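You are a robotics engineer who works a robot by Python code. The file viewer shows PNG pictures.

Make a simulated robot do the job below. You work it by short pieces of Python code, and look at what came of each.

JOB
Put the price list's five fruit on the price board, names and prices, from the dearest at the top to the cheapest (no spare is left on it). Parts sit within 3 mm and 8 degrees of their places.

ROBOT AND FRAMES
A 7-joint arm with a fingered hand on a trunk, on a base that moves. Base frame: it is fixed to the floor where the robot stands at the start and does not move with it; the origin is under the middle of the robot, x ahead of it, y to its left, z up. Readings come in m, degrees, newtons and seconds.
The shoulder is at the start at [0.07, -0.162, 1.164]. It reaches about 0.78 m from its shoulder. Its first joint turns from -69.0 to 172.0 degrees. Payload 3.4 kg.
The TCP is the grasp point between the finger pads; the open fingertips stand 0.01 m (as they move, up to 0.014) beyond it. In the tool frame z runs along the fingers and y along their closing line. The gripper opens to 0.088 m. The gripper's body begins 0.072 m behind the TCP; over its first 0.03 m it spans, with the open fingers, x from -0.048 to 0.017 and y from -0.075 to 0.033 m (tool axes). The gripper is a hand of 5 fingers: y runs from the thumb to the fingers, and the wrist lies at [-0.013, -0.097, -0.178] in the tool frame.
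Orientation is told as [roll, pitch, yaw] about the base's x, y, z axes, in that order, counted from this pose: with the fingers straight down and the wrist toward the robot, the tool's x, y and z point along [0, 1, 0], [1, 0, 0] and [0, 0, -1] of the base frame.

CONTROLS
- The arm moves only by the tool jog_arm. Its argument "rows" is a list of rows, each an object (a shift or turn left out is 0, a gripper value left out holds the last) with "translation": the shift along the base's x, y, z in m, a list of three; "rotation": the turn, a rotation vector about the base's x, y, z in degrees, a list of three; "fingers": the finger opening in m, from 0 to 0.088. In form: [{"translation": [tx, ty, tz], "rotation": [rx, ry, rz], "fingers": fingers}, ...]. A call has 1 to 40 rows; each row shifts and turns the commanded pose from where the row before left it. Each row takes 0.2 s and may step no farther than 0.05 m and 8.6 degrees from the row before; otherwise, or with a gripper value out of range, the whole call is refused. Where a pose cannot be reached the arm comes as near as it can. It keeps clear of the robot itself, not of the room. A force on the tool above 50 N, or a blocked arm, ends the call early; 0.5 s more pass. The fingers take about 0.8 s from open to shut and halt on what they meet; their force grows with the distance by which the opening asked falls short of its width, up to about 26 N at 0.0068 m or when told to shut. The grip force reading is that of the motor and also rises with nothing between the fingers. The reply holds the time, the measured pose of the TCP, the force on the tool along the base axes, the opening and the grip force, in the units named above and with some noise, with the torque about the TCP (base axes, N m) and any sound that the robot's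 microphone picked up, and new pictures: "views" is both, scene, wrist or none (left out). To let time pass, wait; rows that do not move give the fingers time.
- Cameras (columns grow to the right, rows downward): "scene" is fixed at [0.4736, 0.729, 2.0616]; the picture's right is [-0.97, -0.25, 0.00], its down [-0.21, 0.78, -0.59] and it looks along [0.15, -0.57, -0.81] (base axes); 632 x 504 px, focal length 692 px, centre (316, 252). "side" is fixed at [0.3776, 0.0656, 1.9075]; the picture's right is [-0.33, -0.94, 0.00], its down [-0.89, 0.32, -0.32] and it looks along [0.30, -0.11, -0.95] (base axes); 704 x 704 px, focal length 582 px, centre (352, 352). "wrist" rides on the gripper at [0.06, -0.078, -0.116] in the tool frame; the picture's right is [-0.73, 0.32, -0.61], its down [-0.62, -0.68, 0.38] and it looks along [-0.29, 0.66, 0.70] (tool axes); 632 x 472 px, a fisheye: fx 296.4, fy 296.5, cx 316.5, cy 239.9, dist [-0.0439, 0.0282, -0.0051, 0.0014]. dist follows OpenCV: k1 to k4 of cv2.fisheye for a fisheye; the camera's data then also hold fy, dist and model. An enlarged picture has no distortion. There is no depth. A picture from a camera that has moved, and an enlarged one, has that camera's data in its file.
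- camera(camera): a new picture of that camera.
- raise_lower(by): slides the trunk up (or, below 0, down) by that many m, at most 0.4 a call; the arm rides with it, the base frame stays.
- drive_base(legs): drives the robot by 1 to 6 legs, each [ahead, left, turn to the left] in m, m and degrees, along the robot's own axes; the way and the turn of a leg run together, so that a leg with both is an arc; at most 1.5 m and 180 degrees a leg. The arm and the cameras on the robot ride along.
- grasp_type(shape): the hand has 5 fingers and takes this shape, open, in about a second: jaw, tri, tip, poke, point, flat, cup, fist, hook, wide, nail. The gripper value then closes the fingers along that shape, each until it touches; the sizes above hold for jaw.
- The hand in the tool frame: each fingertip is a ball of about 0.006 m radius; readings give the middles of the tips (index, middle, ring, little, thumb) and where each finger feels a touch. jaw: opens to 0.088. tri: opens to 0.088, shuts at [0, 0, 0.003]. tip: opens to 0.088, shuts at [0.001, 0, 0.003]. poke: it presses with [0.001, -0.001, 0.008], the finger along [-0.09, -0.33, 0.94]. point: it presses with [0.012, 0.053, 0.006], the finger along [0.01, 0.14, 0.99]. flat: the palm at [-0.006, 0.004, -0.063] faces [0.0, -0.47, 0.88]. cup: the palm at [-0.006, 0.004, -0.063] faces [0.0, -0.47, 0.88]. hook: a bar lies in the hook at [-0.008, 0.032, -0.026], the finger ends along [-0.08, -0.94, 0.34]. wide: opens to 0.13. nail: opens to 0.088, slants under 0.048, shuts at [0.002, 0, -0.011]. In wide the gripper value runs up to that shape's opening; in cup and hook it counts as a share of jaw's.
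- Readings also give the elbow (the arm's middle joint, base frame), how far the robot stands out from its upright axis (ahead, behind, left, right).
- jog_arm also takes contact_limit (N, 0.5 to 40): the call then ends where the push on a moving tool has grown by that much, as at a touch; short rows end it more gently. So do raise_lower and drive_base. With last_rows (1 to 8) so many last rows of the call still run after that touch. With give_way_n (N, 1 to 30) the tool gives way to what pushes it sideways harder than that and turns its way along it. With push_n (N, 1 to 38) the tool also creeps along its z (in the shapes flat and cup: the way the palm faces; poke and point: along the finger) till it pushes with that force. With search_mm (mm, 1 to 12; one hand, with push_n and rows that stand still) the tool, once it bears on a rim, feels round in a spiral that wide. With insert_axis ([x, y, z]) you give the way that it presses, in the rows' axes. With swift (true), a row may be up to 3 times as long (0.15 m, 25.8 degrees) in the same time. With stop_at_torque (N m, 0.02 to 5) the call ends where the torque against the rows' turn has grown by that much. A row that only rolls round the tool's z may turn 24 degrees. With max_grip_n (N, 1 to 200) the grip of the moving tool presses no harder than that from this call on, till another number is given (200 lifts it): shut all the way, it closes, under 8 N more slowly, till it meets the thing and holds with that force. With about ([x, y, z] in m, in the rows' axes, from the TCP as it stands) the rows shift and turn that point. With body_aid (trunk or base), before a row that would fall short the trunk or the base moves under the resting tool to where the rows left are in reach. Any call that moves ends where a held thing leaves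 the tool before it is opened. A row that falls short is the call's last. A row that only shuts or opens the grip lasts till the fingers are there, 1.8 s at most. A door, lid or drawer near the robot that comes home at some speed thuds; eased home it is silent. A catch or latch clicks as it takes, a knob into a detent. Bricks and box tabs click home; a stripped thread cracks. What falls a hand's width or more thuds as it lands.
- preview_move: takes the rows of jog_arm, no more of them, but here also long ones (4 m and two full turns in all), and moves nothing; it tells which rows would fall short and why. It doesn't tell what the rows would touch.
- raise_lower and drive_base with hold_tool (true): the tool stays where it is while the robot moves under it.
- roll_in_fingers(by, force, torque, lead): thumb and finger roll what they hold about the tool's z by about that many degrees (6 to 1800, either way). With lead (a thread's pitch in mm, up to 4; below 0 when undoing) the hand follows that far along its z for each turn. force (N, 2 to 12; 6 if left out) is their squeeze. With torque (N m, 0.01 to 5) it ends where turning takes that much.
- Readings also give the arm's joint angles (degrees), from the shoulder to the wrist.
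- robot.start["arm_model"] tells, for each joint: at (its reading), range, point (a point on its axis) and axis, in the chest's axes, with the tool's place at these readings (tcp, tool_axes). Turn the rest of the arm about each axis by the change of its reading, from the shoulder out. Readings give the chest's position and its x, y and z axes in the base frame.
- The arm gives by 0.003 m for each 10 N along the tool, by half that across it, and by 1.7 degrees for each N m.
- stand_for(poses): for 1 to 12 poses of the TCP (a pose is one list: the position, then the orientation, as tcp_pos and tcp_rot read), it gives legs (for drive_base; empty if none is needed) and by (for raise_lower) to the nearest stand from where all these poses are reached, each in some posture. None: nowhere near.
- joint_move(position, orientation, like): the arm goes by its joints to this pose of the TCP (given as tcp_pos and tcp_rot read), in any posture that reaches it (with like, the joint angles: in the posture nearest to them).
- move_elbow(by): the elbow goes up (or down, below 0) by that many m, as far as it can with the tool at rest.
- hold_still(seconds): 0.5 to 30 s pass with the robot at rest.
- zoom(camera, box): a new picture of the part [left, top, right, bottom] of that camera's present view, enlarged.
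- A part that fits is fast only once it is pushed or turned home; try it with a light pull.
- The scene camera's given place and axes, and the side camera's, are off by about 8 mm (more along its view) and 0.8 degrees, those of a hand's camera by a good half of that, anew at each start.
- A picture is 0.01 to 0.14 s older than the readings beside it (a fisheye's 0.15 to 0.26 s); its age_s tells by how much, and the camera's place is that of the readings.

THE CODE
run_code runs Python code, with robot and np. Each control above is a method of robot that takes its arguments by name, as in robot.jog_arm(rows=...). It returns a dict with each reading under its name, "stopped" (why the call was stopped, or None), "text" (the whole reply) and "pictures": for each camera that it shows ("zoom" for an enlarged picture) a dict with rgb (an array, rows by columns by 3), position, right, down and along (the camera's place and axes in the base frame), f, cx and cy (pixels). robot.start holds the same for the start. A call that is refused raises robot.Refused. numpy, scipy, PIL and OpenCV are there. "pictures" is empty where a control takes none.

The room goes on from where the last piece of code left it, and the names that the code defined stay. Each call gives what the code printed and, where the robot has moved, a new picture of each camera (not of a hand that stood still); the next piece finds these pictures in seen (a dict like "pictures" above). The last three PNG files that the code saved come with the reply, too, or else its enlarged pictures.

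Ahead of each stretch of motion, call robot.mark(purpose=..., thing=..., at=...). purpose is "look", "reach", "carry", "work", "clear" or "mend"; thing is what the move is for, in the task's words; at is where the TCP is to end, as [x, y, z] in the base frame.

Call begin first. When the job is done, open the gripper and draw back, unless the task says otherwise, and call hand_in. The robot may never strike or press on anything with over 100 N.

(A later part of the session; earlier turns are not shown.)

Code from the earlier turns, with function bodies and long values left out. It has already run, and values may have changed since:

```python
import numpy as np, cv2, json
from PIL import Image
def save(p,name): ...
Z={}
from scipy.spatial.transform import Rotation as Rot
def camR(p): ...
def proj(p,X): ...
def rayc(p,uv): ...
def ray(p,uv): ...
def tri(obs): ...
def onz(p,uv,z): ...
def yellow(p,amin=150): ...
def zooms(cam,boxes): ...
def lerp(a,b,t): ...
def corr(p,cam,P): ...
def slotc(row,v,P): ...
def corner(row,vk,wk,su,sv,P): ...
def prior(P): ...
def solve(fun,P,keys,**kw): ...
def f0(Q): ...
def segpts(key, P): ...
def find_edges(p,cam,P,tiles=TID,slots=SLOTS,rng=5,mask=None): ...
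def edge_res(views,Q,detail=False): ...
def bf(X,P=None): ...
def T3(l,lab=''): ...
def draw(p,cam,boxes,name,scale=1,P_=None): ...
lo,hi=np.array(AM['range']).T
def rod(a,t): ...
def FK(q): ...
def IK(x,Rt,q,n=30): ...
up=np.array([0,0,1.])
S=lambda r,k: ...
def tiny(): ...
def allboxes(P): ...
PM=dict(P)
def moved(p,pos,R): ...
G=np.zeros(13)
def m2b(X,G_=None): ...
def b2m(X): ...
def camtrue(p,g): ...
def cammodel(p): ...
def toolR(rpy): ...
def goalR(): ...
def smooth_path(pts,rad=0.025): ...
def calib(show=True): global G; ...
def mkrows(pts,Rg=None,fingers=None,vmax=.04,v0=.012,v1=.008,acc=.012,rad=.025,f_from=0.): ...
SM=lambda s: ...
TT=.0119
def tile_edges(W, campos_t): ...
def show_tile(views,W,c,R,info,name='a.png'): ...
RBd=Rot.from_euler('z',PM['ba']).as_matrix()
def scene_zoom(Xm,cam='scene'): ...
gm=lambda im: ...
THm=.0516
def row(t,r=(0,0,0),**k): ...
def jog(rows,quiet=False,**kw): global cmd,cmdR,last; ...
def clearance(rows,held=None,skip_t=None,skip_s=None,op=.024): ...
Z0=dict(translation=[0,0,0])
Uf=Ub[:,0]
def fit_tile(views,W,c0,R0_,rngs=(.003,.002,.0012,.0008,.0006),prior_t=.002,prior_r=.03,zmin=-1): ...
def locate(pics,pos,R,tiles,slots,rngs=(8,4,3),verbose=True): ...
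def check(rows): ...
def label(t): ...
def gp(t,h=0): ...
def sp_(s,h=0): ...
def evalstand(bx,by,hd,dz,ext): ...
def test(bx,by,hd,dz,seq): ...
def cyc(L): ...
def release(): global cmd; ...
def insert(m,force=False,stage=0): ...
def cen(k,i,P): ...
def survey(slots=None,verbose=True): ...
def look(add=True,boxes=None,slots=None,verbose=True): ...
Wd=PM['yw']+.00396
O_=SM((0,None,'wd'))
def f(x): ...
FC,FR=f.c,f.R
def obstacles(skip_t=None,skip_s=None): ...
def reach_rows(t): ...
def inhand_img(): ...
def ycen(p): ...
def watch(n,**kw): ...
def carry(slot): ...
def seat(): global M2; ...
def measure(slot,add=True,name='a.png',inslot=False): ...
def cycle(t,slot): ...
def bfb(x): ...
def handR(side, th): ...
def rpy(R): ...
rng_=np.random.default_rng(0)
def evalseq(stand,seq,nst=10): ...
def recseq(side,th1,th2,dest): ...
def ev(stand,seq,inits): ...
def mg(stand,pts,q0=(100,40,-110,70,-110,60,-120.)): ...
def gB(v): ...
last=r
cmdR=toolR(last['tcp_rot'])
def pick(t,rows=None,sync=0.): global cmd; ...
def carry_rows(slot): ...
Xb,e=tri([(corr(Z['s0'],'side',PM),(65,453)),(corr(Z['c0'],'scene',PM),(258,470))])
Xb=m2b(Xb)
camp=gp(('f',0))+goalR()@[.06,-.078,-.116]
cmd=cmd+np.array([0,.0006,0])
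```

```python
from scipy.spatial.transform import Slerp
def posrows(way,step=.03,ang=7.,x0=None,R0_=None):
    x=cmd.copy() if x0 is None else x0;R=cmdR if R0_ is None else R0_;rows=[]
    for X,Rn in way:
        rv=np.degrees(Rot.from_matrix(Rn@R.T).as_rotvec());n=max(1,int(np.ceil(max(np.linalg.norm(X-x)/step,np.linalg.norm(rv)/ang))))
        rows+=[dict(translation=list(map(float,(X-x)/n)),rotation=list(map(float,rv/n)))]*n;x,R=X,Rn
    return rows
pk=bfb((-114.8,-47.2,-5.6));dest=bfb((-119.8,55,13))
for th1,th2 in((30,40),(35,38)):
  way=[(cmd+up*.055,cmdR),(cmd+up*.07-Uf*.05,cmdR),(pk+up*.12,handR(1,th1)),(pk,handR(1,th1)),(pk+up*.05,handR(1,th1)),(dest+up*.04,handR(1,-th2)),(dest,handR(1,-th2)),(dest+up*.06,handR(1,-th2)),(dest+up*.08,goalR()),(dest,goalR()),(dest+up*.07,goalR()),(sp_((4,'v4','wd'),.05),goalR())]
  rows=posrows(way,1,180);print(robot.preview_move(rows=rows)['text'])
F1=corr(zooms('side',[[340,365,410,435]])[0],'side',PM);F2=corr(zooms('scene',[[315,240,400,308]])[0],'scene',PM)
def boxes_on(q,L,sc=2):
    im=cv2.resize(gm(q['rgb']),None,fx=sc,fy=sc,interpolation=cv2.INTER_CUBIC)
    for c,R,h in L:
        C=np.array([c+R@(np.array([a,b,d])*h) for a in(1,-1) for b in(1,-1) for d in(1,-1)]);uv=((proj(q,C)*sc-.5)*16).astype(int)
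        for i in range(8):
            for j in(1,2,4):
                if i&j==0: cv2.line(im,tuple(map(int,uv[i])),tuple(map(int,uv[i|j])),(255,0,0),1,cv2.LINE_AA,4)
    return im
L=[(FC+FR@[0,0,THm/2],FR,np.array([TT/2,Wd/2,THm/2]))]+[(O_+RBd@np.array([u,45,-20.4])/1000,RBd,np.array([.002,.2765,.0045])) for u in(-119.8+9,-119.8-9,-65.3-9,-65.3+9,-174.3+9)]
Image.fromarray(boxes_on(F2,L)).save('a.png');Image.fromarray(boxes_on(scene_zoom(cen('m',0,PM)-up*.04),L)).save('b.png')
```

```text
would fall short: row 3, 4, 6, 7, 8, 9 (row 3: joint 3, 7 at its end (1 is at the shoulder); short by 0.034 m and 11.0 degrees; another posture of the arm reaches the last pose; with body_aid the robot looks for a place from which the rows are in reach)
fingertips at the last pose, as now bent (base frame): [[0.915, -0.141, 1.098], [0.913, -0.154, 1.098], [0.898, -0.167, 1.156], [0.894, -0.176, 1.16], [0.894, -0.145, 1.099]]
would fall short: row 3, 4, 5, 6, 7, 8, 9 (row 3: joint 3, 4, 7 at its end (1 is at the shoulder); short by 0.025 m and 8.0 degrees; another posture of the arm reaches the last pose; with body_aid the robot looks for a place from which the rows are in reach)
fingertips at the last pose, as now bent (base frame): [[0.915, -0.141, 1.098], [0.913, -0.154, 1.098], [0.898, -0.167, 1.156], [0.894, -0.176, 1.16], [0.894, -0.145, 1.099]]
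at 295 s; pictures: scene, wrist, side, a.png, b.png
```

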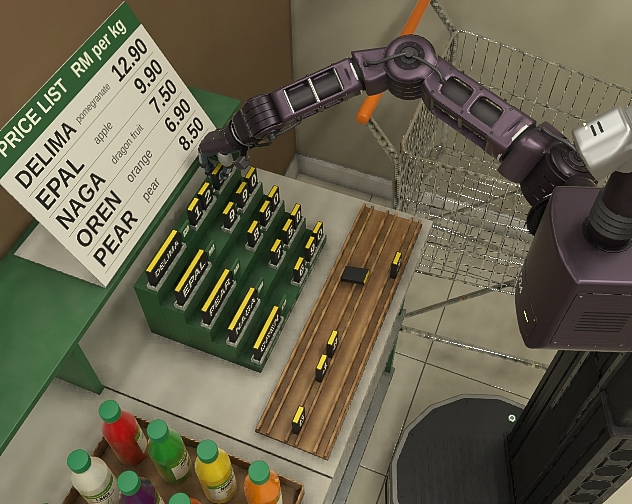

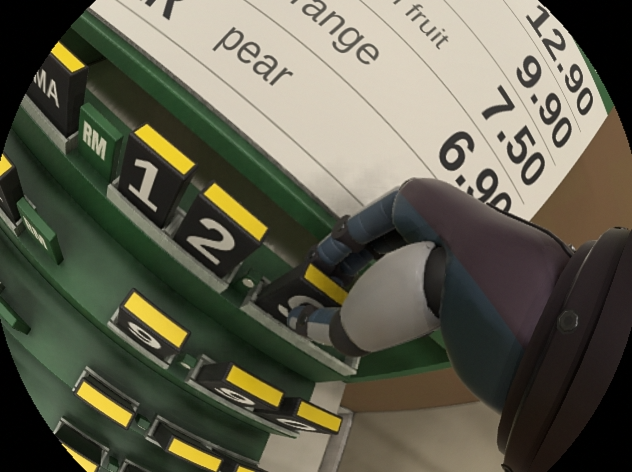

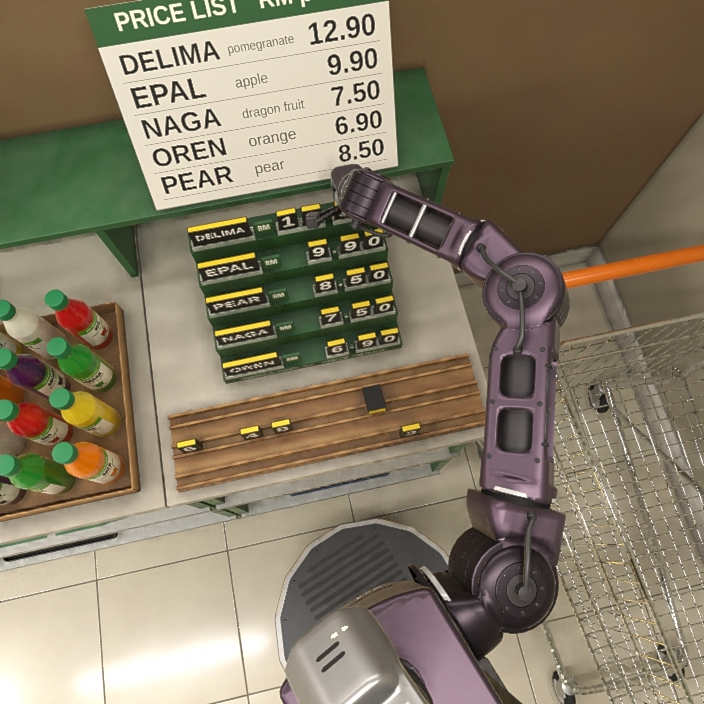

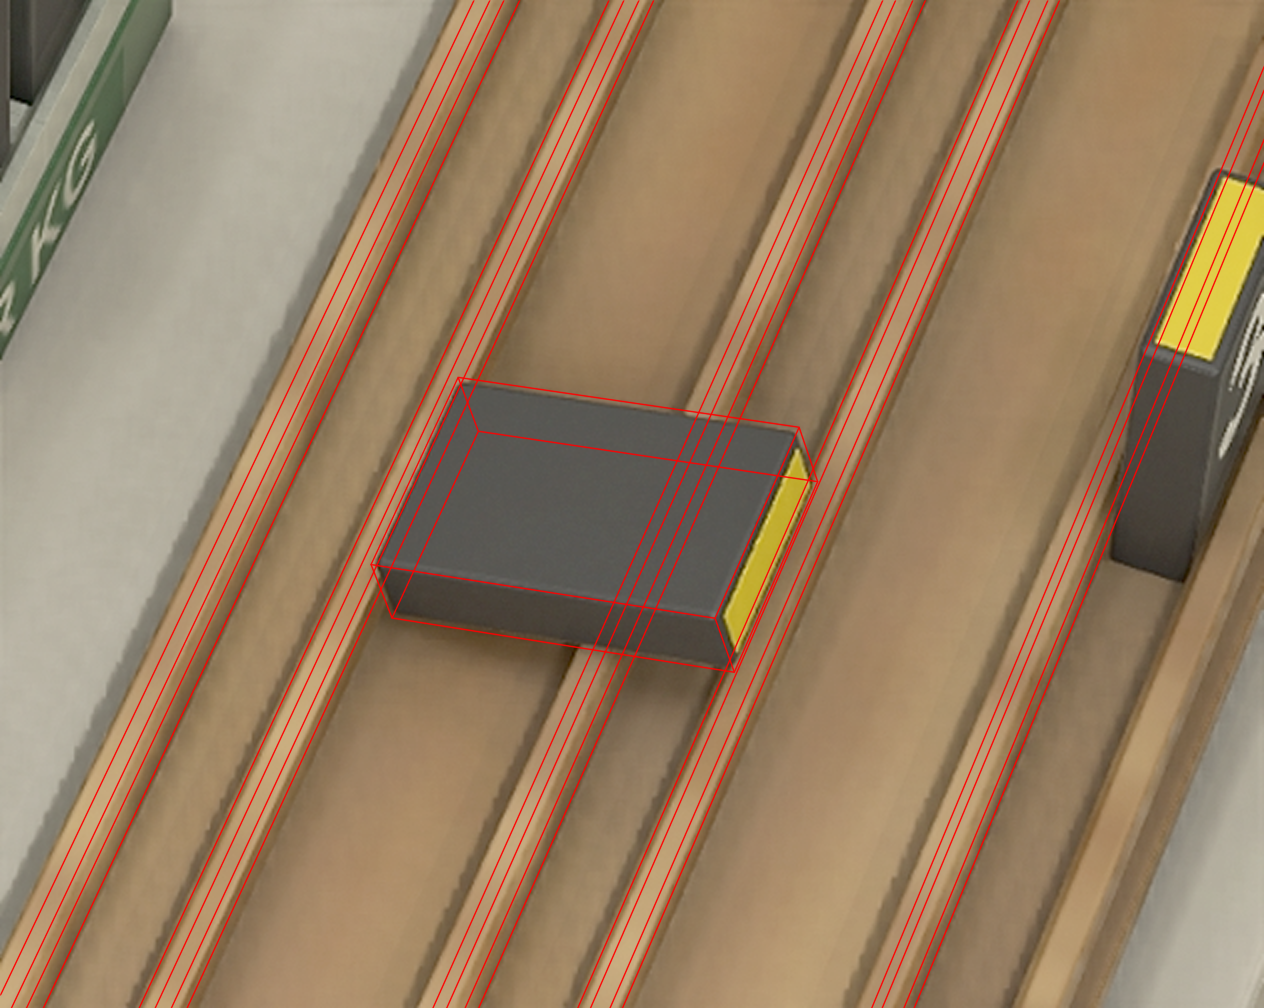

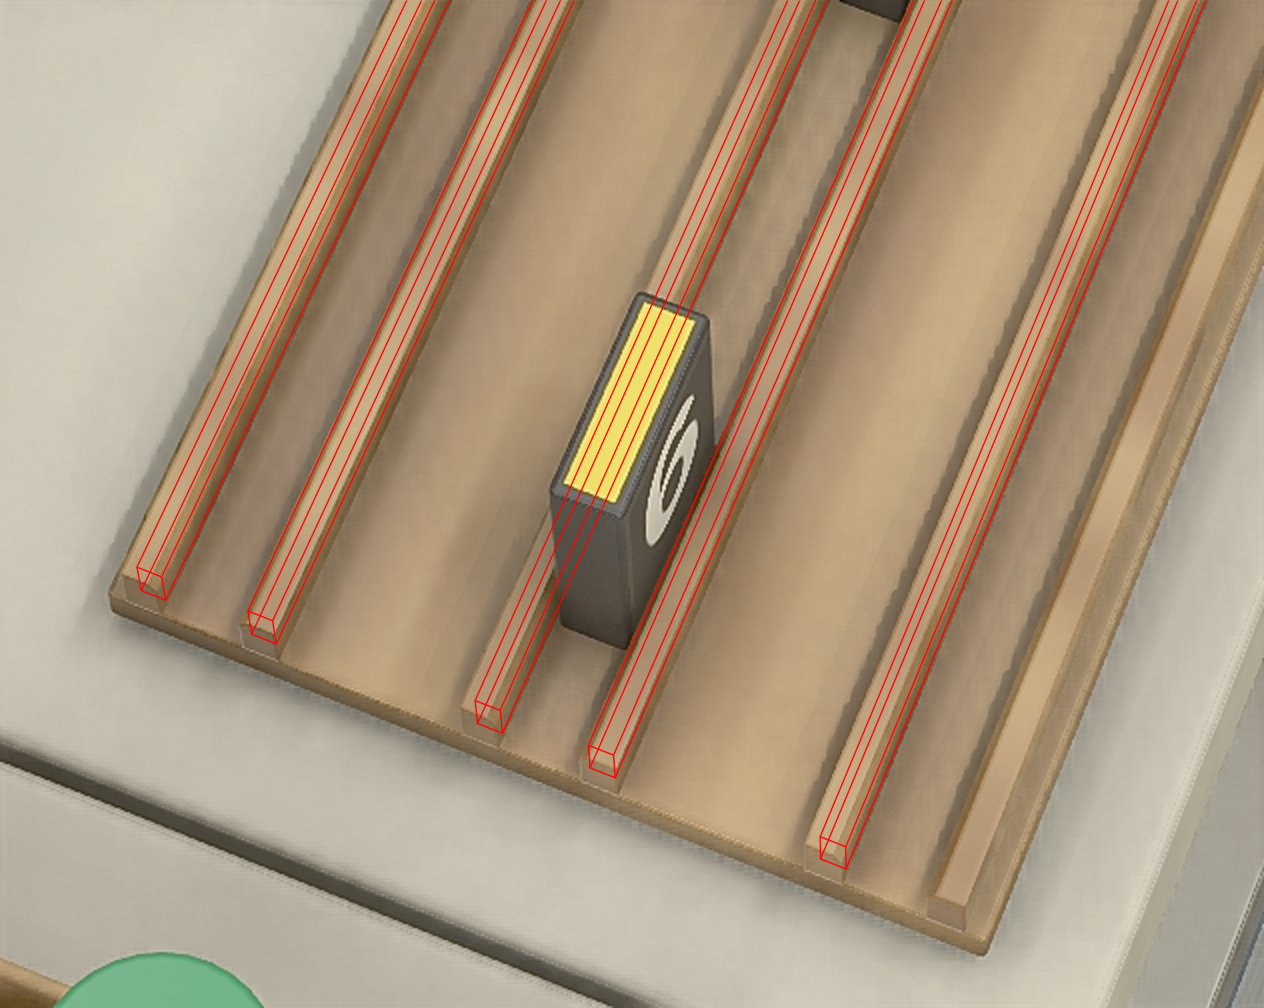

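```python
cx,cy,ch=last['robot x, y, heading'];CH=np.array(last['chest position']);Rb=Rot.from_euler('z',ch,degrees=True).as_matrix();print(CH,last['joint angles'])
def IKn(x,Rt,q,n=25,gain=.4):
    q=q.copy()
    for it in range(n):
        p,R,pts,axs=FK(q);e=np.r_[x-p,Rot.from_matrix(Rt@R.T).as_rotvec()*.3]
        J=np.r_[np.cross(axs,p-pts).T,axs.T*.3];Ji=J.T@np.linalg.inv(J@J.T+1e-5*np.eye(6))
        g=-(np.exp(-(hi-q)/15)-np.exp(-(q-lo)/15))*gain*(it<n-4)
        dq=Ji@e+(np.eye(7)-Ji@J)@g;dq*=min(1,.3/(np.abs(dq).max()+1e-9));q=np.clip(q+np.degrees(dq),lo,hi)
    return q,np.linalg.norm(e)*1000
pk=bfb((-116.8,-47.2,-5.0));dest=bfb((-119.8,55,15))
def dense(way,n=5):
    out=[way[0]]
    for (a,Ra),(b,Rb_) in zip(way,way[1:]):
        sl=Slerp([0,1],Rot.from_matrix([Ra,Rb_]));m=max(2,int(np.degrees(Rot.from_matrix(Rb_@Ra.T).magnitude())/7),int(np.linalg.norm(b-a)/.03))
        out+=[(a+(b-a)*k/m,sl(k/m).as_matrix()) for k in range(1,m+1)]
    return out
th1,th2=32,41
way=dense([(pk+up*.12,handR(1,th1)),(pk,handR(1,th1)),(pk+up*.05,handR(1,th1)),(dest+up*.04,handR(1,-th2)),(dest,handR(1,-th2))])
for dz in(0,.06):
    C=CH+up*dz;out=[]
    for k in range(60):
        q,e=IKn(Rb.T@(way[0][0]-C),Rb.T@way[0][1],rng_.uniform(lo,hi),40,0)
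        if e>.5: continue
        qs=[q];ok=True
        for X,R in way[1:]:
            q,e=IKn(Rb.T@(X-C),Rb.T@R,q,7,.05);qs.append(q)
            if e>2: ok=False;break
        if not ok: continue
        qs=np.array(qs);el=np.array([Rb@FK(q)[2][3]+C for q in qs])
        out.append((min((qs-lo).min(),(hi-qs).min()),el[:,2].min(),np.abs(np.diff(qs,axis=0)).max(),qs,el))
    out.sort(key=lambda o:-o[1]);print('dz',dz)
    for o in out[:10]: print(round(o[0]),round(o[1],2),round(o[2]),np.round(o[3][[0,4,-1]]).astype(int).tolist(),np.round(o[4][[4,-1]],2).tolist())
```

```text
[0.2015 0.0673 1.235 ] [107.2, 43.3, -124.7, 69.8, -103.2, 46.6, -123.3]
dz 0
dz 0.06
5 1.17 21 [[47, 85, -83, 139, 22, -30, 3], [29, 72, -83, 120, -9, -22, 23], [59, 41, -95, 69, 137, -63, -55]] [[0.43, -0.34, 1.19], [0.55, -0.2, 1.17]]
5 1.14 20 [[24, 84, -60, 139, 26, -31, -1], [12, 70, -62, 120, 4, -22, 5], [51, 40, -78, 69, 124, -69, -49]] [[0.4, -0.34, 1.17], [0.54, -0.21, 1.14]]
5 1.12 18 [[8, 83, -42, 139, 29, -32, -6], [1, 67, -48, 120, 15, -23, -10], [45, 39, -68, 69, 117, -73, -47]] [[0.38, -0.34, 1.16], [0.53, -0.2, 1.12]]
0 1.11 12 [[-13, 75, -16, 139, 39, -38, -20], [-12, 60, -29, 120, 31, -27, -32], [41, 37, -58, 69, 110, -78, -45]] [[0.35, -0.33, 1.13], [0.52, -0.2, 1.11]]
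at 295 s; pictures: none, as the robot has not moved
```

```python
SOL={}
for dz,hv,th1,th2 in((.06,.08,32,41),(.1,.1,32,41),(.14,.1,32,41)):
    way=dense([(pk+up*hv,handR(1,th1)),(pk,handR(1,th1)),(pk+up*.05,handR(1,th1)),(dest+up*.04,handR(1,-th2)),(dest,handR(1,-th2))])
    C=CH+up*dz;out=[]
    for k in range(90):
        q,e=IKn(Rb.T@(way[0][0]-C),Rb.T@way[0][1],rng_.uniform(lo,hi),40,0)
        if e>.5: continue
        qs=[q];ok=True
        for X,R in way[1:]:
            q,e=IKn(Rb.T@(X-C),Rb.T@R,q,7,.05);qs.append(q)
            if e>2: ok=False;break
        if not ok: continue
        qs=np.array(qs);el=np.array([Rb@FK(q)[2][3]+C for q in qs])
        out.append((min((qs-lo).min(),(hi-qs).min()),el[:,2].min(),np.abs(np.diff(qs,axis=0)).max(),qs,el))
    out.sort(key=lambda o:-o[1]);print('dz',dz);SOL[dz]=out
    for o in out[:12]: print(round(o[0]),round(o[1],2),round(o[2]),np.round(o[3][[0,3,-1]]).astype(int).tolist(),np.round(o[4][[3,-1]],2).tolist())
    print('  default:',test(cx,cy,ch,dz,[sp_((4,'v3','wd'),.1),dest+up*.1,bfb((-119.8,55,10)),bfb((-119.8,55,85)),sp_((4,'v4','wd'),.05),sp_((4,'v4','wd'))]))
tiny()
```

```text
dz 0.06
11 1.18 24 [[57, 81, -102, 133, 6, -27, 17], [47, 75, -100, 124, -12, -25, 29], [65, 40, -105, 69, 145, -60, -59]] [[0.44, -0.34, 1.22], [0.56, -0.2, 1.18]]
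11 1.18 22 [[52, 81, -96, 133, 7, -27, 14], [43, 75, -95, 124, -9, -24, 26], [63, 40, -102, 69, 142, -61, -58]] [[0.44, -0.34, 1.21], [0.56, -0.2, 1.18]]
11 1.17 21 [[48, 81, -92, 133, 8, -27, 13], [40, 75, -92, 124, -8, -24, 24], [62, 41, -100, 69, 141, -62, -57]] [[0.43, -0.34, 1.21], [0.56, -0.2, 1.17]]
11 1.15 21 [[26, 80, -68, 133, 15, -28, 4], [20, 74, -69, 124, 4, -24, 9], [53, 41, -83, 69, 128, -68, -51]] [[0.41, -0.35, 1.2], [0.54, -0.21, 1.15]]
11 1.15 21 [[26, 80, -68, 133, 15, -28, 4], [20, 74, -69, 124, 4, -24, 9], [53, 41, -83, 69, 128, -68, -51]] [[0.41, -0.35, 1.2], [0.54, -0.21, 1.15]]
11 1.14 20 [[20, 80, -62, 133, 17, -28, 2], [15, 73, -63, 124, 7, -24, 5], [51, 40, -79, 69, 124, -69, -49]] [[0.41, -0.35, 1.19], [0.54, -0.21, 1.14]]
11 1.14 20 [[19, 80, -61, 133, 17, -28, 1], [14, 73, -62, 124, 8, -24, 4], [50, 40, -78, 69, 124, -69, -49]] [[0.41, -0.35, 1.19], [0.54, -0.21, 1.14]]
10 1.13 20 [[16, 79, -57, 133, 19, -29, -1], [11, 73, -58, 124, 10, -24, 1], [49, 40, -75, 69, 122, -71, -48]] [[0.4, -0.35, 1.19], [0.53, -0.21, 1.13]]
4 1.12 16 [[-2, 76, -36, 133, 27, -31, -12], [-4, 68, -40, 124, 22, -26, -16], [43, 38, -64, 69, 114, -75, -46]] [[0.38, -0.35, 1.16], [0.52, -0.2, 1.12]]
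2 1.11 14 [[-6, 74, -31, 133, 29, -32, -15], [-7, 67, -35, 124, 25, -27, -20], [42, 38, -62, 69, 113, -76, -45]] [[0.37, -0.34, 1.16], [0.52, -0.2, 1.11]]
0 1.11 15 [[3, 77, -42, 133, -156, 30, 172], [-6, 67, -36, 124, -155, 27, 160], [42, 38, -60, 69, -68, 77, 135]] [[0.37, -0.34, 1.16], [0.52, -0.2, 1.11]]
1 1.11 13 [[-4, 75, -34, 133, -152, 31, 167], [-9, 65, -32, 124, -152, 28, 156], [41, 37, -59, 69, -69, 78, 135]] [[0.36, -0.34, 1.15], [0.52, -0.2, 1.11]]
  default: ok
dz 0.1
14 1.18 23 [[32, 79, -78, 130, 7, -26, 11], [19, 66, -73, 112, -13, -19, 21], [56, 36, -97, 59, 140, -64, -62]] [[0.42, -0.33, 1.2], [0.55, -0.18, 1.18]]
14 1.18 20 [[27, 78, -72, 130, 9, -26, 8], [15, 66, -69, 112, -8, -18, 16], [55, 36, -93, 59, 137, -65, -61]] [[0.41, -0.33, 1.19], [0.55, -0.18, 1.18]]
13 1.17 19 [[15, 77, -59, 130, 14, -27, 1], [8, 64, -59, 112, 2, -18, 3], [50, 36, -83, 59, 129, -68, -58]] [[0.4, -0.33, 1.18], [0.54, -0.18, 1.17]]
7 1.15 15 [[-1, 74, -39, 130, 24, -29, -12], [-2, 61, -45, 112, 18, -19, -18], [44, 34, -69, 59, 117, -74, -54]] [[0.37, -0.33, 1.17], [0.53, -0.18, 1.15]]
7 1.15 15 [[-1, 74, -39, 130, 24, -29, -12], [-2, 61, -45, 112, 18, -19, -18], [44, 34, -69, 59, 117, -74, -54]] [[0.37, -0.33, 1.17], [0.53, -0.18, 1.15]]
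5 1.14 14 [[-6, 72, -33, 130, 27, -30, -16], [-5, 59, -41, 112, 23, -20, -25], [42, 34, -65, 59, 114, -75, -53]] [[0.36, -0.32, 1.16], [0.52, -0.18, 1.14]]
3 1.14 13 [[-9, 70, -29, 130, 30, -32, -21], [-7, 58, -38, 112, 27, -21, -30], [41, 33, -62, 59, 112, -77, -53]] [[0.36, -0.32, 1.16], [0.52, -0.18, 1.14]]
1 1.13 12 [[-7, 71, -31, 130, -152, 31, 162], [-9, 57, -36, 112, -151, 22, 146], [39, 33, -58, 59, -71, 78, 128]] [[0.35, -0.32, 1.15], [0.52, -0.18, 1.13]]
  default: ok
dz 0.14
1 1.23 11 [[79, 68, -139, 123, -33, -30, 59], [53, 58, -124, 103, -53, -30, 76], [64, 24, -134, 44, 0, 63, 96]] [[0.49, -0.29, 1.25], [0.57, -0.12, 1.23]]
2 1.23 11 [[80, 67, -141, 123, -34, -30, 60], [54, 58, -125, 103, -53, -30, 77], [64, 24, -134, 44, -1, 63, 96]] [[0.49, -0.29, 1.25], [0.57, -0.12, 1.23]]
2 1.23 11 [[81, 67, -142, 123, -35, -31, 61], [55, 58, -126, 103, -53, -31, 77], [64, 24, -134, 44, -1, 63, 96]] [[0.5, -0.29, 1.26], [0.57, -0.12, 1.23]]
2 1.23 11 [[83, 66, -145, 123, -36, -32, 64], [56, 57, -129, 103, -53, -31, 79], [63, 24, -133, 44, -2, 63, 96]] [[0.5, -0.28, 1.26], [0.57, -0.12, 1.23]]
0 1.23 11 [[84, 65, -147, 123, -37, -32, 65], [57, 57, -129, 103, -54, -32, 79], [63, 24, -132, 44, -2, 63, 97]] [[0.5, -0.28, 1.26], [0.57, -0.12, 1.23]]
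0 1.23 11 [[84, 65, -147, 123, -37, -32, 65], [57, 57, -129, 103, -54, -32, 79], [63, 24, -132, 44, -2, 63, 97]] [[0.5, -0.28, 1.26], [0.57, -0.12, 1.23]]
0 1.23 11 [[84, 65, -147, 123, -37, -32, 65], [57, 57, -130, 103, -54, -32, 79], [63, 24, -132, 44, -2, 63, 97]] [[0.5, -0.28, 1.26], [0.57, -0.12, 1.23]]
0 1.23 11 [[84, 65, -147, 123, -37, -32, 65], [57, 57, -130, 103, -54, -32, 79], [63, 24, -132, 44, -2, 63, 97]] [[0.5, -0.28, 1.26], [0.57, -0.12, 1.23]]
0 1.23 11 [[84, 65, -147, 123, -37, -32, 65], [57, 57, -130, 103, -54, -32, 79], [63, 24, -132, 44, -2, 63, 97]] [[0.5, -0.28, 1.26], [0.57, -0.12, 1.23]]
13 1.2 30 [[20, 73, -69, 123, 3, -24, 10], [10, 60, -64, 103, -12, -14, 14], [52, 29, -97, 44, 143, -68, -70]] [[0.4, -0.31, 1.2], [0.55, -0.15, 1.2]]
13 1.2 26 [[15, 73, -64, 123, 6, -24, 6], [7, 59, -61, 103, -6, -13, 7], [51, 29, -95, 44, 140, -68, -69]] [[0.39, -0.31, 1.2], [0.55, -0.15, 1.2]]
12 1.19 22 [[11, 72, -58, 123, 9, -24, 1], [5, 59, -58, 103, 0, -13, 1], [50, 29, -90, 44, 136, -69, -68]] [[0.39, -0.31, 1.2], [0.54, -0.15, 1.19]]
  default: ok
at 295 s; pictures: scene, wrist, side, x.png
```

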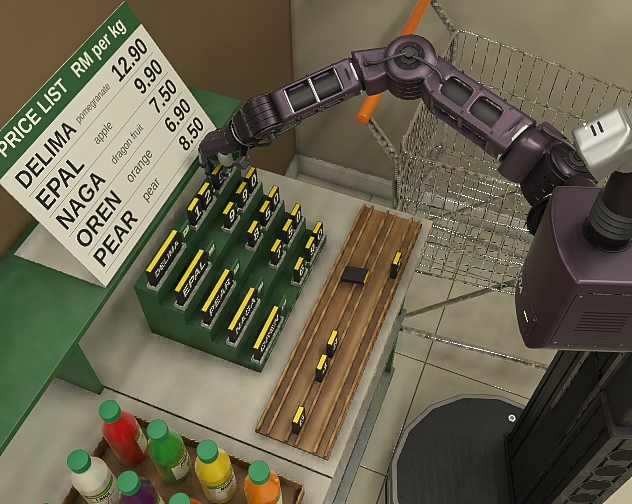

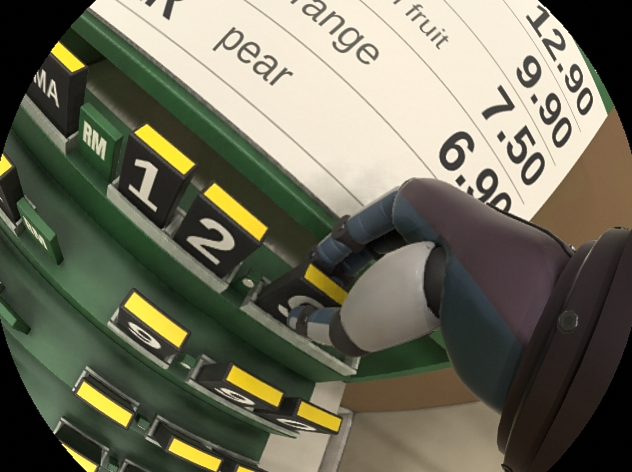

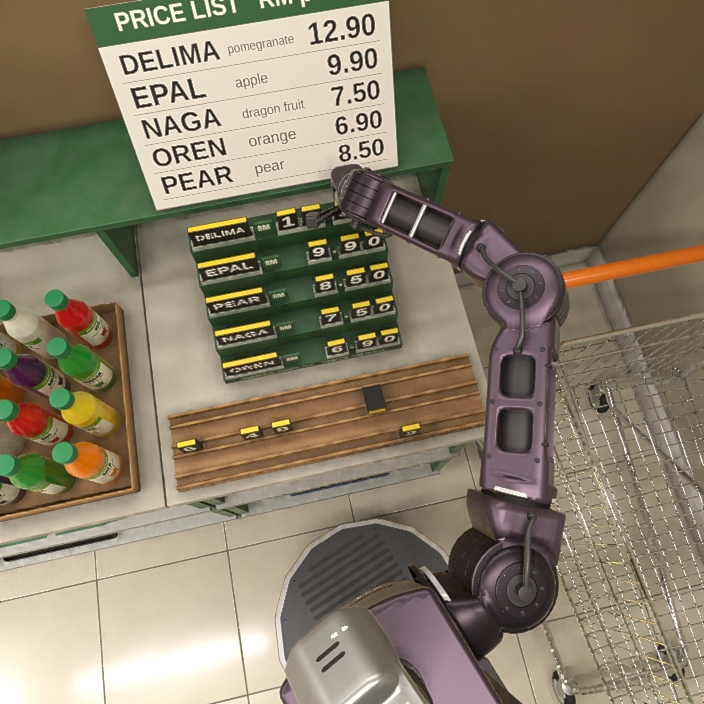

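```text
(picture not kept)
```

```python
release()
robot.mark(purpose='clear',thing='digit tile 9',at=list(map(float,cmd+up*.1)))
r=robot.raise_lower(by=.10);last=r;cmd=np.array(r['tcp_pos']);print(r['tcp_pos'],r['stopped'],r['joint angles'],r['chest position'])
survey();CH=np.array(r['chest position'])
HP=np.array([[0,.055,.008],[0,-.055,.008],[.06,-.078,-.116],[-.048,.03,-.04],[-.013,-.097,-.178]])
def simjoint(q0,q1):
    for a in np.linspace(0,1,11):
        p,R,pts,_=FK(q0+(q1-q0)*a);Xs=np.array([bf(b2m(Rb@(p+R@h)+CH),PM) for h in HP])
        env=np.where(Xs[:,0]>-.03,.042+.75*np.clip(Xs[:,0]+.02,0,.19),.027)
        print(round(a,1),'tcp',np.round(Rb@p+CH,3),'above tiles',np.round((Xs[:,2]-env).min(),3),'to list',np.round((.243+np.maximum(Xs[:,2]-.165,0)*.4-Xs[:,0]).min(),3),'elbow',np.round(Rb@pts[3]+CH,2))
hovF=pk+up*.10;RF=handR(1,32)
qF,e=IKn(Rb.T@(hovF-CH),Rb.T@RF,np.array([50,79,-98,130,0,-26,20.]),30,0);print(np.round(qF),e,rpy(RF))
simjoint(np.array(last['joint angles']),qF)
```

```text
t 296.0 pos [0.9086, -0.1047, 1.0508] err [-1.3 -1.8 -0.7] rot [0.0, -2.2, -7.1] F [0.15, -0.09, 0.21] w 0.023 g 0.1 stop  []
[0.9096, -0.1039, 1.1508] None [107.4, 43.1, -125.1, 69.4, -102.6, 46.5, -123.8] [0.2006, 0.0666, 1.3326]
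 survey (4, 'v3') digit tile 9 top off mm [-0.4  0.5 -0.1] yaw -0.0 edges [4, 4]
[ 51.  79. -98. 131.   1. -26.  19.] 1.1826014915111705e-12 [-32.          0.         82.9518758]
0.0 tcp [ 0.908 -0.104  1.153] above tiles 0.076 to list 0.039 elbow [ 0.57 -0.21  1.39]
0.1 tcp [ 0.87  -0.05   1.104] above tiles 0.017 to list 0.062 elbow [ 0.57 -0.23  1.37]
0.2 tcp [ 0.832 -0.006  1.079] above tiles -0.004 to list 0.096 elbow [ 0.56 -0.24  1.34]
0.3 tcp [0.801 0.023 1.07 ] above tiles 0.009 to list 0.143 elbow [ 0.55 -0.26  1.32]
0.4 tcp [0.778 0.037 1.067] above tiles 0.028 to list 0.183 elbow [ 0.54 -0.28  1.3 ]
0.5 tcp [0.761 0.036 1.064] above tiles 0.048 to list 0.217 elbow [ 0.52 -0.29  1.29]
0.6 tcp [0.744 0.024 1.055] above tiles 0.066 to list 0.23 elbow [ 0.5  -0.3   1.28]
0.7 tcp [0.724 0.005 1.039] above tiles 0.075 to list 0.226 elbow [ 0.49 -0.32  1.27]
0.8 tcp [ 0.694 -0.017  1.018] above tiles 0.082 to list 0.243 elbow [ 0.47 -0.33  1.27]
0.9 tcp [ 0.654 -0.038  0.996] above tiles 0.072 to list 0.291 elbow [ 0.45 -0.34  1.27]
1.0 tcp [ 0.604 -0.057  0.978] above tiles 0.06 to list 0.34 elbow [ 0.43 -0.35  1.28]
at 298 s; pictures: scene, wrist, side, 1068_zoom.png, 1069_zoom.png
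```

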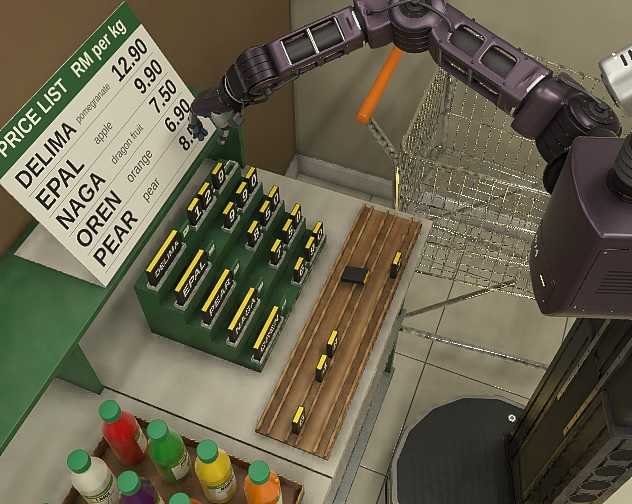

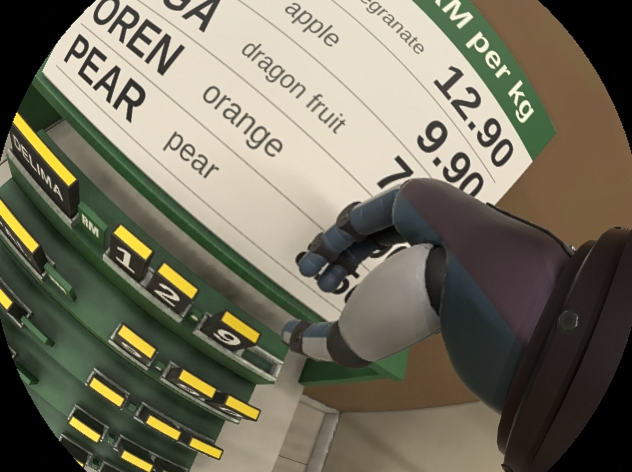

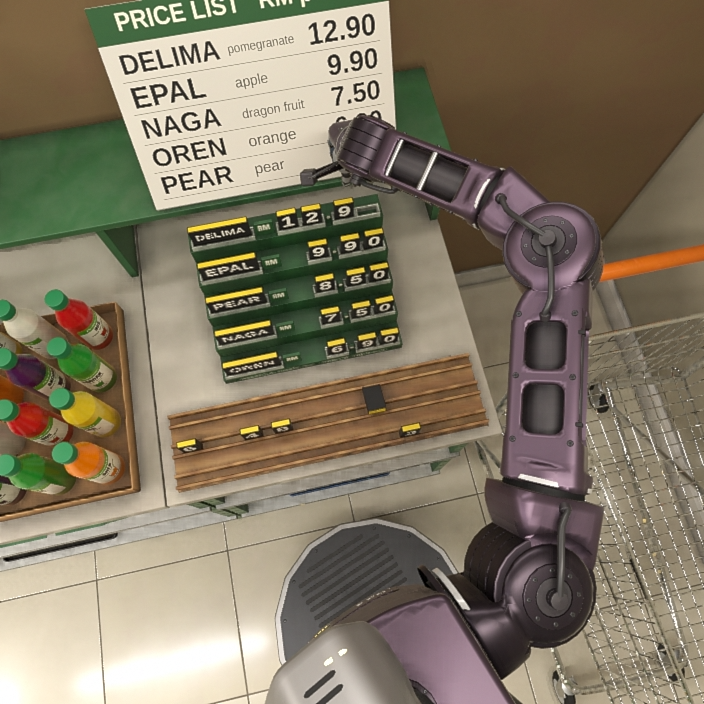

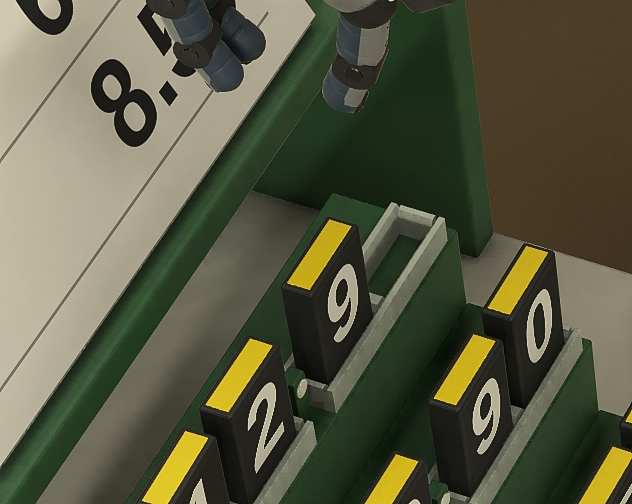

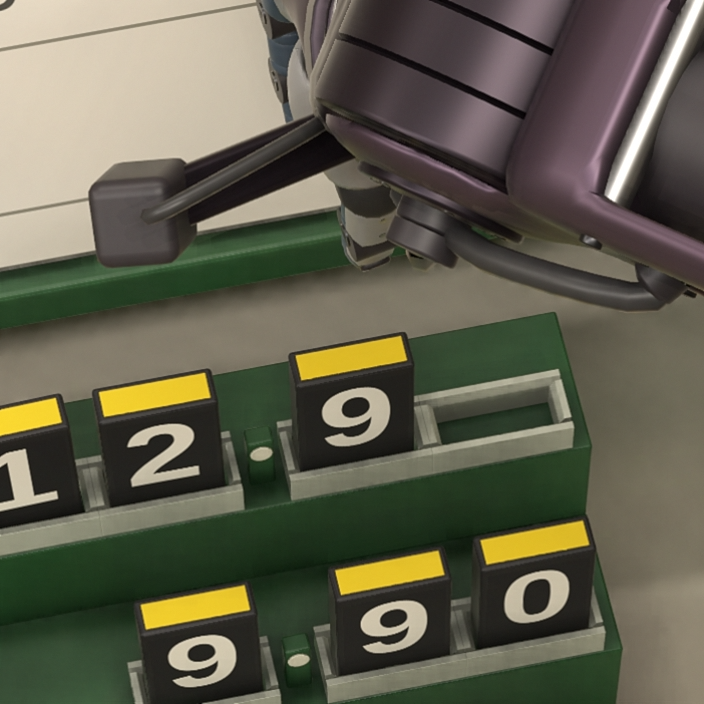

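```python
robot.mark(purpose='mend',thing='fallen digit tile 0',at=list(map(float,pk)))
Rm=Rot.from_euler('z',25,degrees=True).as_matrix()@goalR()
rows=mkrows([np.array([.69,-.09,1.10])],Rm,vmax=.045,v0=.015,v1=.012,acc=.012);check(rows)
jog(rows);r=robot.grasp_type(shape='tip');last=r;print(r['fingertips'],r['gripper_width'],r['joint angles']);CH=np.array(r['chest position'])
qF,e=IKn(Rb.T@(hovF-CH),Rb.T@RF,np.array([50,79,-98,130,0,-26,20.]),30,0)
simjoint(np.array(last['joint angles']),qF)
```

```text
t 300.2 pos [0.6882, -0.094, 1.1004] err [-1.8 -4.   0.4] rot [0.0, -0.1, 18.0] F [0.2, -0.2, -0.9] w 0.0229 g 0.1 stop  []
[[0.0009, 0.05, 0.0011], [-0.0083, -0.0029, -0.0365], [-0.021, -0.0059, -0.0466], [-0.0315, -0.0072, -0.0517], [0.0005, -0.0484, 0.0018]] 0.0834 [110.5, 76.4, -125.4, 127.0, -128.3, 51.4, -120.5]
0.0 tcp [ 0.69  -0.092  1.102] above tiles 0.135 to list 0.239 elbow [ 0.46 -0.34  1.35]
0.1 tcp [ 0.649 -0.045  1.087] above tiles 0.142 to list 0.275 elbow [ 0.46 -0.34  1.34]
0.2 tcp [ 0.618 -0.005  1.09 ] above tiles 0.147 to list 0.311 elbow [ 0.46 -0.34  1.33]
0.3 tcp [0.602 0.025 1.103] above tiles 0.147 to list 0.342 elbow [ 0.46 -0.34  1.32]
0.4 tcp [0.603 0.043 1.117] above tiles 0.153 to list 0.362 elbow [ 0.46 -0.34  1.32]
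0.5 tcp [0.615 0.048 1.123] above tiles 0.157 to list 0.364 elbow [ 0.45 -0.34  1.31]
0.6 tcp [0.632 0.04  1.116] above tiles 0.156 to list 0.355 elbow [ 0.45 -0.35  1.3 ]
0.7 tcp [0.645 0.022 1.094] above tiles 0.146 to list 0.325 elbow [ 0.45 -0.35  1.29]
0.8 tcp [ 0.647 -0.002  1.06 ] above tiles 0.126 to list 0.298 elbow [ 0.44 -0.35  1.29]
0.9 tcp [ 0.634 -0.03   1.019] above tiles 0.097 to list 0.309 elbow [ 0.44 -0.35  1.28]
1.0 tcp [ 0.604 -0.057  0.978] above tiles 0.06 to list 0.34 elbow [ 0.43 -0.35  1.27]
at 301 s; pictures: scene, wrist, side
```

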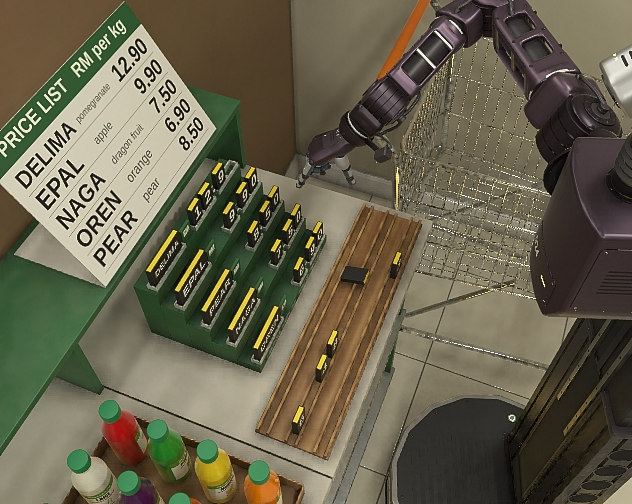

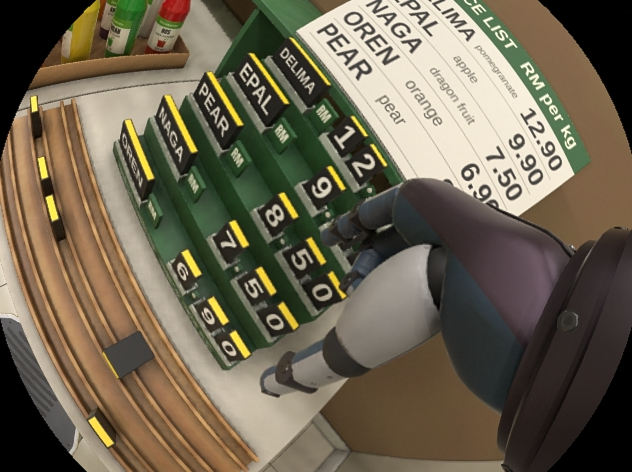

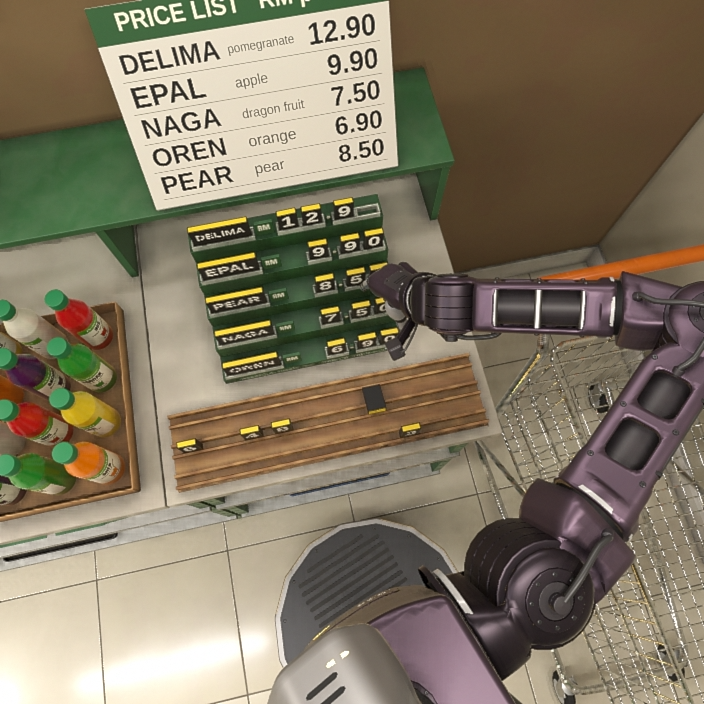

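```python
r=robot.joint_move(position=list(map(float,hovF)),orientation=list(map(float,rpy(RF))),like=list(map(float,qF)));last=r;print(r['text']);cmd=hovF.copy();cmdR=RF.copy();print(hovF)
way=[(pk,RF),(pk+up*.05,RF),(dest+up*.04,handR(1,-41.6)),(dest,handR(1,-41.6)),(dest+up*.06,handR(1,-41.6)),(dest+up*.1,goalR()),(dest,goalR()),(dest+up*.07,goalR()),(sp_((4,'v4','wd'),.05),goalR())]
print(robot.preview_move(rows=posrows(way,1,180))['text'])
```

```text
t: 304.1
tcp_pos: [0.6041, -0.058, 0.9777]
tcp_rot: [-31.6, -0.1, 82.7]
ft_force: [-0.2, 0.4, -0.7]
torque: [-0.03, 0.0, 0.01]
gripper_width: 0.083
grip_force: 0.3
shape: tip
fingertips: [[0.0002, 0.0494, 0.0016], [-0.0086, -0.0024, -0.0403], [-0.021, -0.0059, -0.0466], [-0.0315, -0.0072, -0.0517], [-0.0002, -0.0495, 0.0004]]
joint angles: [49.3, 78.7, -96.4, 130.7, 2.3, -26.7, 18.2]
elbow: [0.4301, -0.3498, 1.2713]
trunk travel left (down, up): [-0.82, 0.12]
robot x, y, heading: [0.1997, 0.0695, 12.4]
stands out: [0.395, 0.261, 0.261, 0.527]
chest position: [0.1996, 0.0674, 1.3334]
chest axes: [[0.9771, 0.2129, -0.0001], [-0.2129, 0.9771, 0.0021], [0.0005, -0.002, 1.0]]
[ 0.60390201 -0.05712311  0.97840329]
every row is in reach
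fingertips at the last pose, as now bent (base frame): [[0.954, -0.151, 1.101], [0.901, -0.153, 1.143], [0.897, -0.165, 1.15], [0.895, -0.175, 1.155], [0.856, -0.139, 1.102]]
at 304 s; pictures: scene, wrist, side
```

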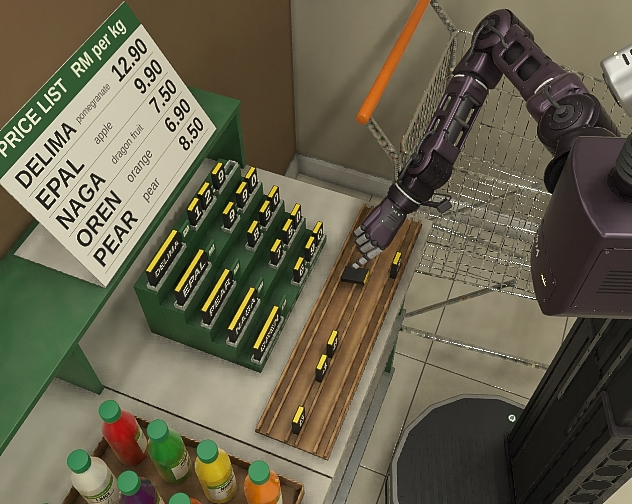

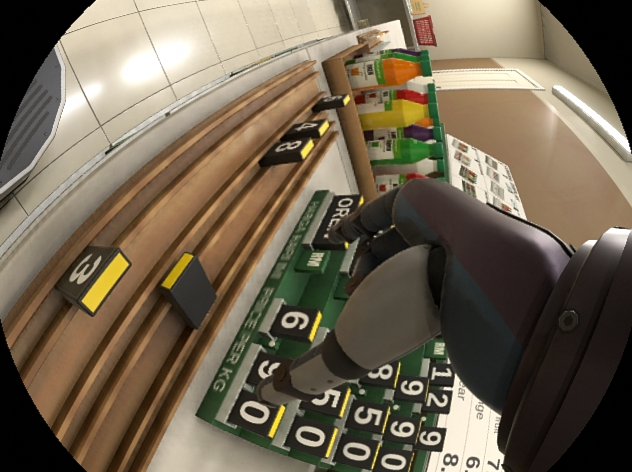

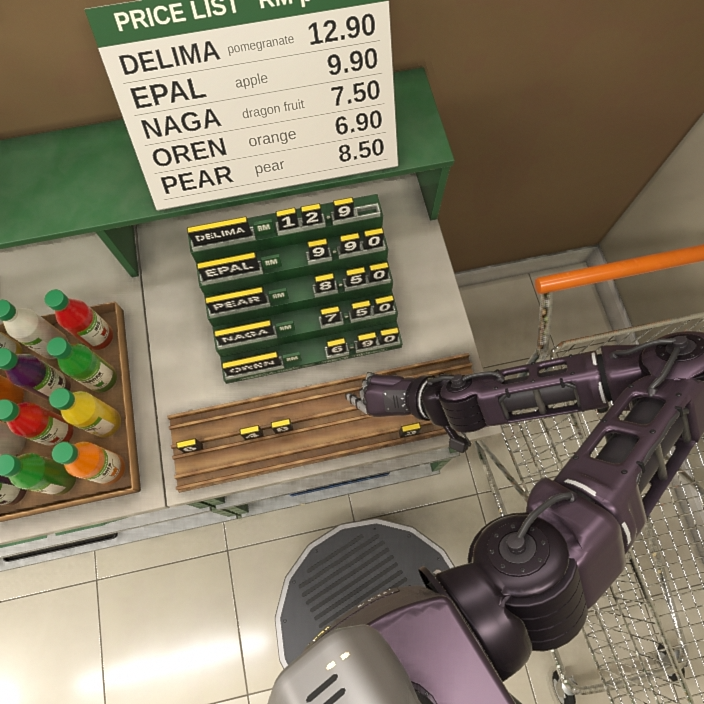

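```python
WB2=[[30,200,230,400],[180,60,380,260],[180,280,400,470],[330,330,480,470]]
pics,pos,R=look(boxes=WB2);calib()
pk=bfb((-116.8,-47.2,-5.0));gF=pk-RF@[.0005,0,.003]
r=jog(mkrows([gF+up*.025],RF,fingers=.05,v0=.01,v1=.004,acc=.007)+[Z0]*2);print(r['fingertips'],r['elbow'],r['joint angles'])
pics,pos,R=look(boxes=WB2,add=False)
def tipsm(pos,R,p):
    # tool pose in the model from the located wrist camera
    pb,Rc=camtrue(p,G);Rh=toolR(last['tcp_rot']);X=np.array(last['tcp_pos'])
    return [pos+R.T@(Rc@(X+Rh@ft-pb))/(1+G[6]) for ft in last['fingertips']]
TP=tipsm(pos,R,pics[0]);print([np.round(bf(TP[i],PM)*1000,1) for i in(0,4)])
def spheres(q,C,sc=2,L=()):
    im=boxes_on(q,L,sc)
    for X in C:
        sph=X+.0055*(lambda v:v/np.linalg.norm(v,axis=1)[:,None])(np.random.randn(2000,3));cv2.polylines(im,[cv2.convexHull(((proj(q,sph)*sc-.5)*16).astype(np.int32))],True,(0,255,255),1,cv2.LINE_AA,4)
    return im
LF=[(FC+FR@[0,0,THm/2],FR,np.array([TT/2,Wd/2,THm/2]))]
Image.fromarray(spheres(scene_zoom(b2m(pk)),[TP[0],TP[4]],2,LF)).save('a.png');Image.fromarray(spheres(scene_zoom(b2m(pk),'side'),[TP[0],TP[4]],1,LF)).save('b.png')
Image.fromarray(spheres(moved(zooms('wrist',[[170,200,370,400]])[0],pos,R),[TP[0],TP[4]],1,LF)).save('c.png')
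```

```text
locate n 689 med mrad 0.26 shift mm [ 0.5 -0.3 -0.2] rot mrad [-2.1 -8.2  3.1]
Traceback (most recent call last):
  File "code82", line 3, in <module>
    pics,pos,R=look(boxes=WB2);calib()
                               ~~~~~^^
  File "code21", line 14, in calib
    s=least_squares(f,G,x_scale=1e-3);G=s.x;sd=np.sqrt(np.diag(np.linalg.inv(s.jac.T@s.jac)))
  File "code21", line 12, in f
    r+=list(np.cross(Rg@a,X-m2b(qs['position'],g))/.001)+list(np.cross(b@Rb,X-pb)/.001)
                                ~~^^^^^^^^^^^^
TypeError: list indices must be integers or slices, not str
at 304 s; pictures: 1079_zoom.png, 1080_zoom.png, 1081_zoom.png
```

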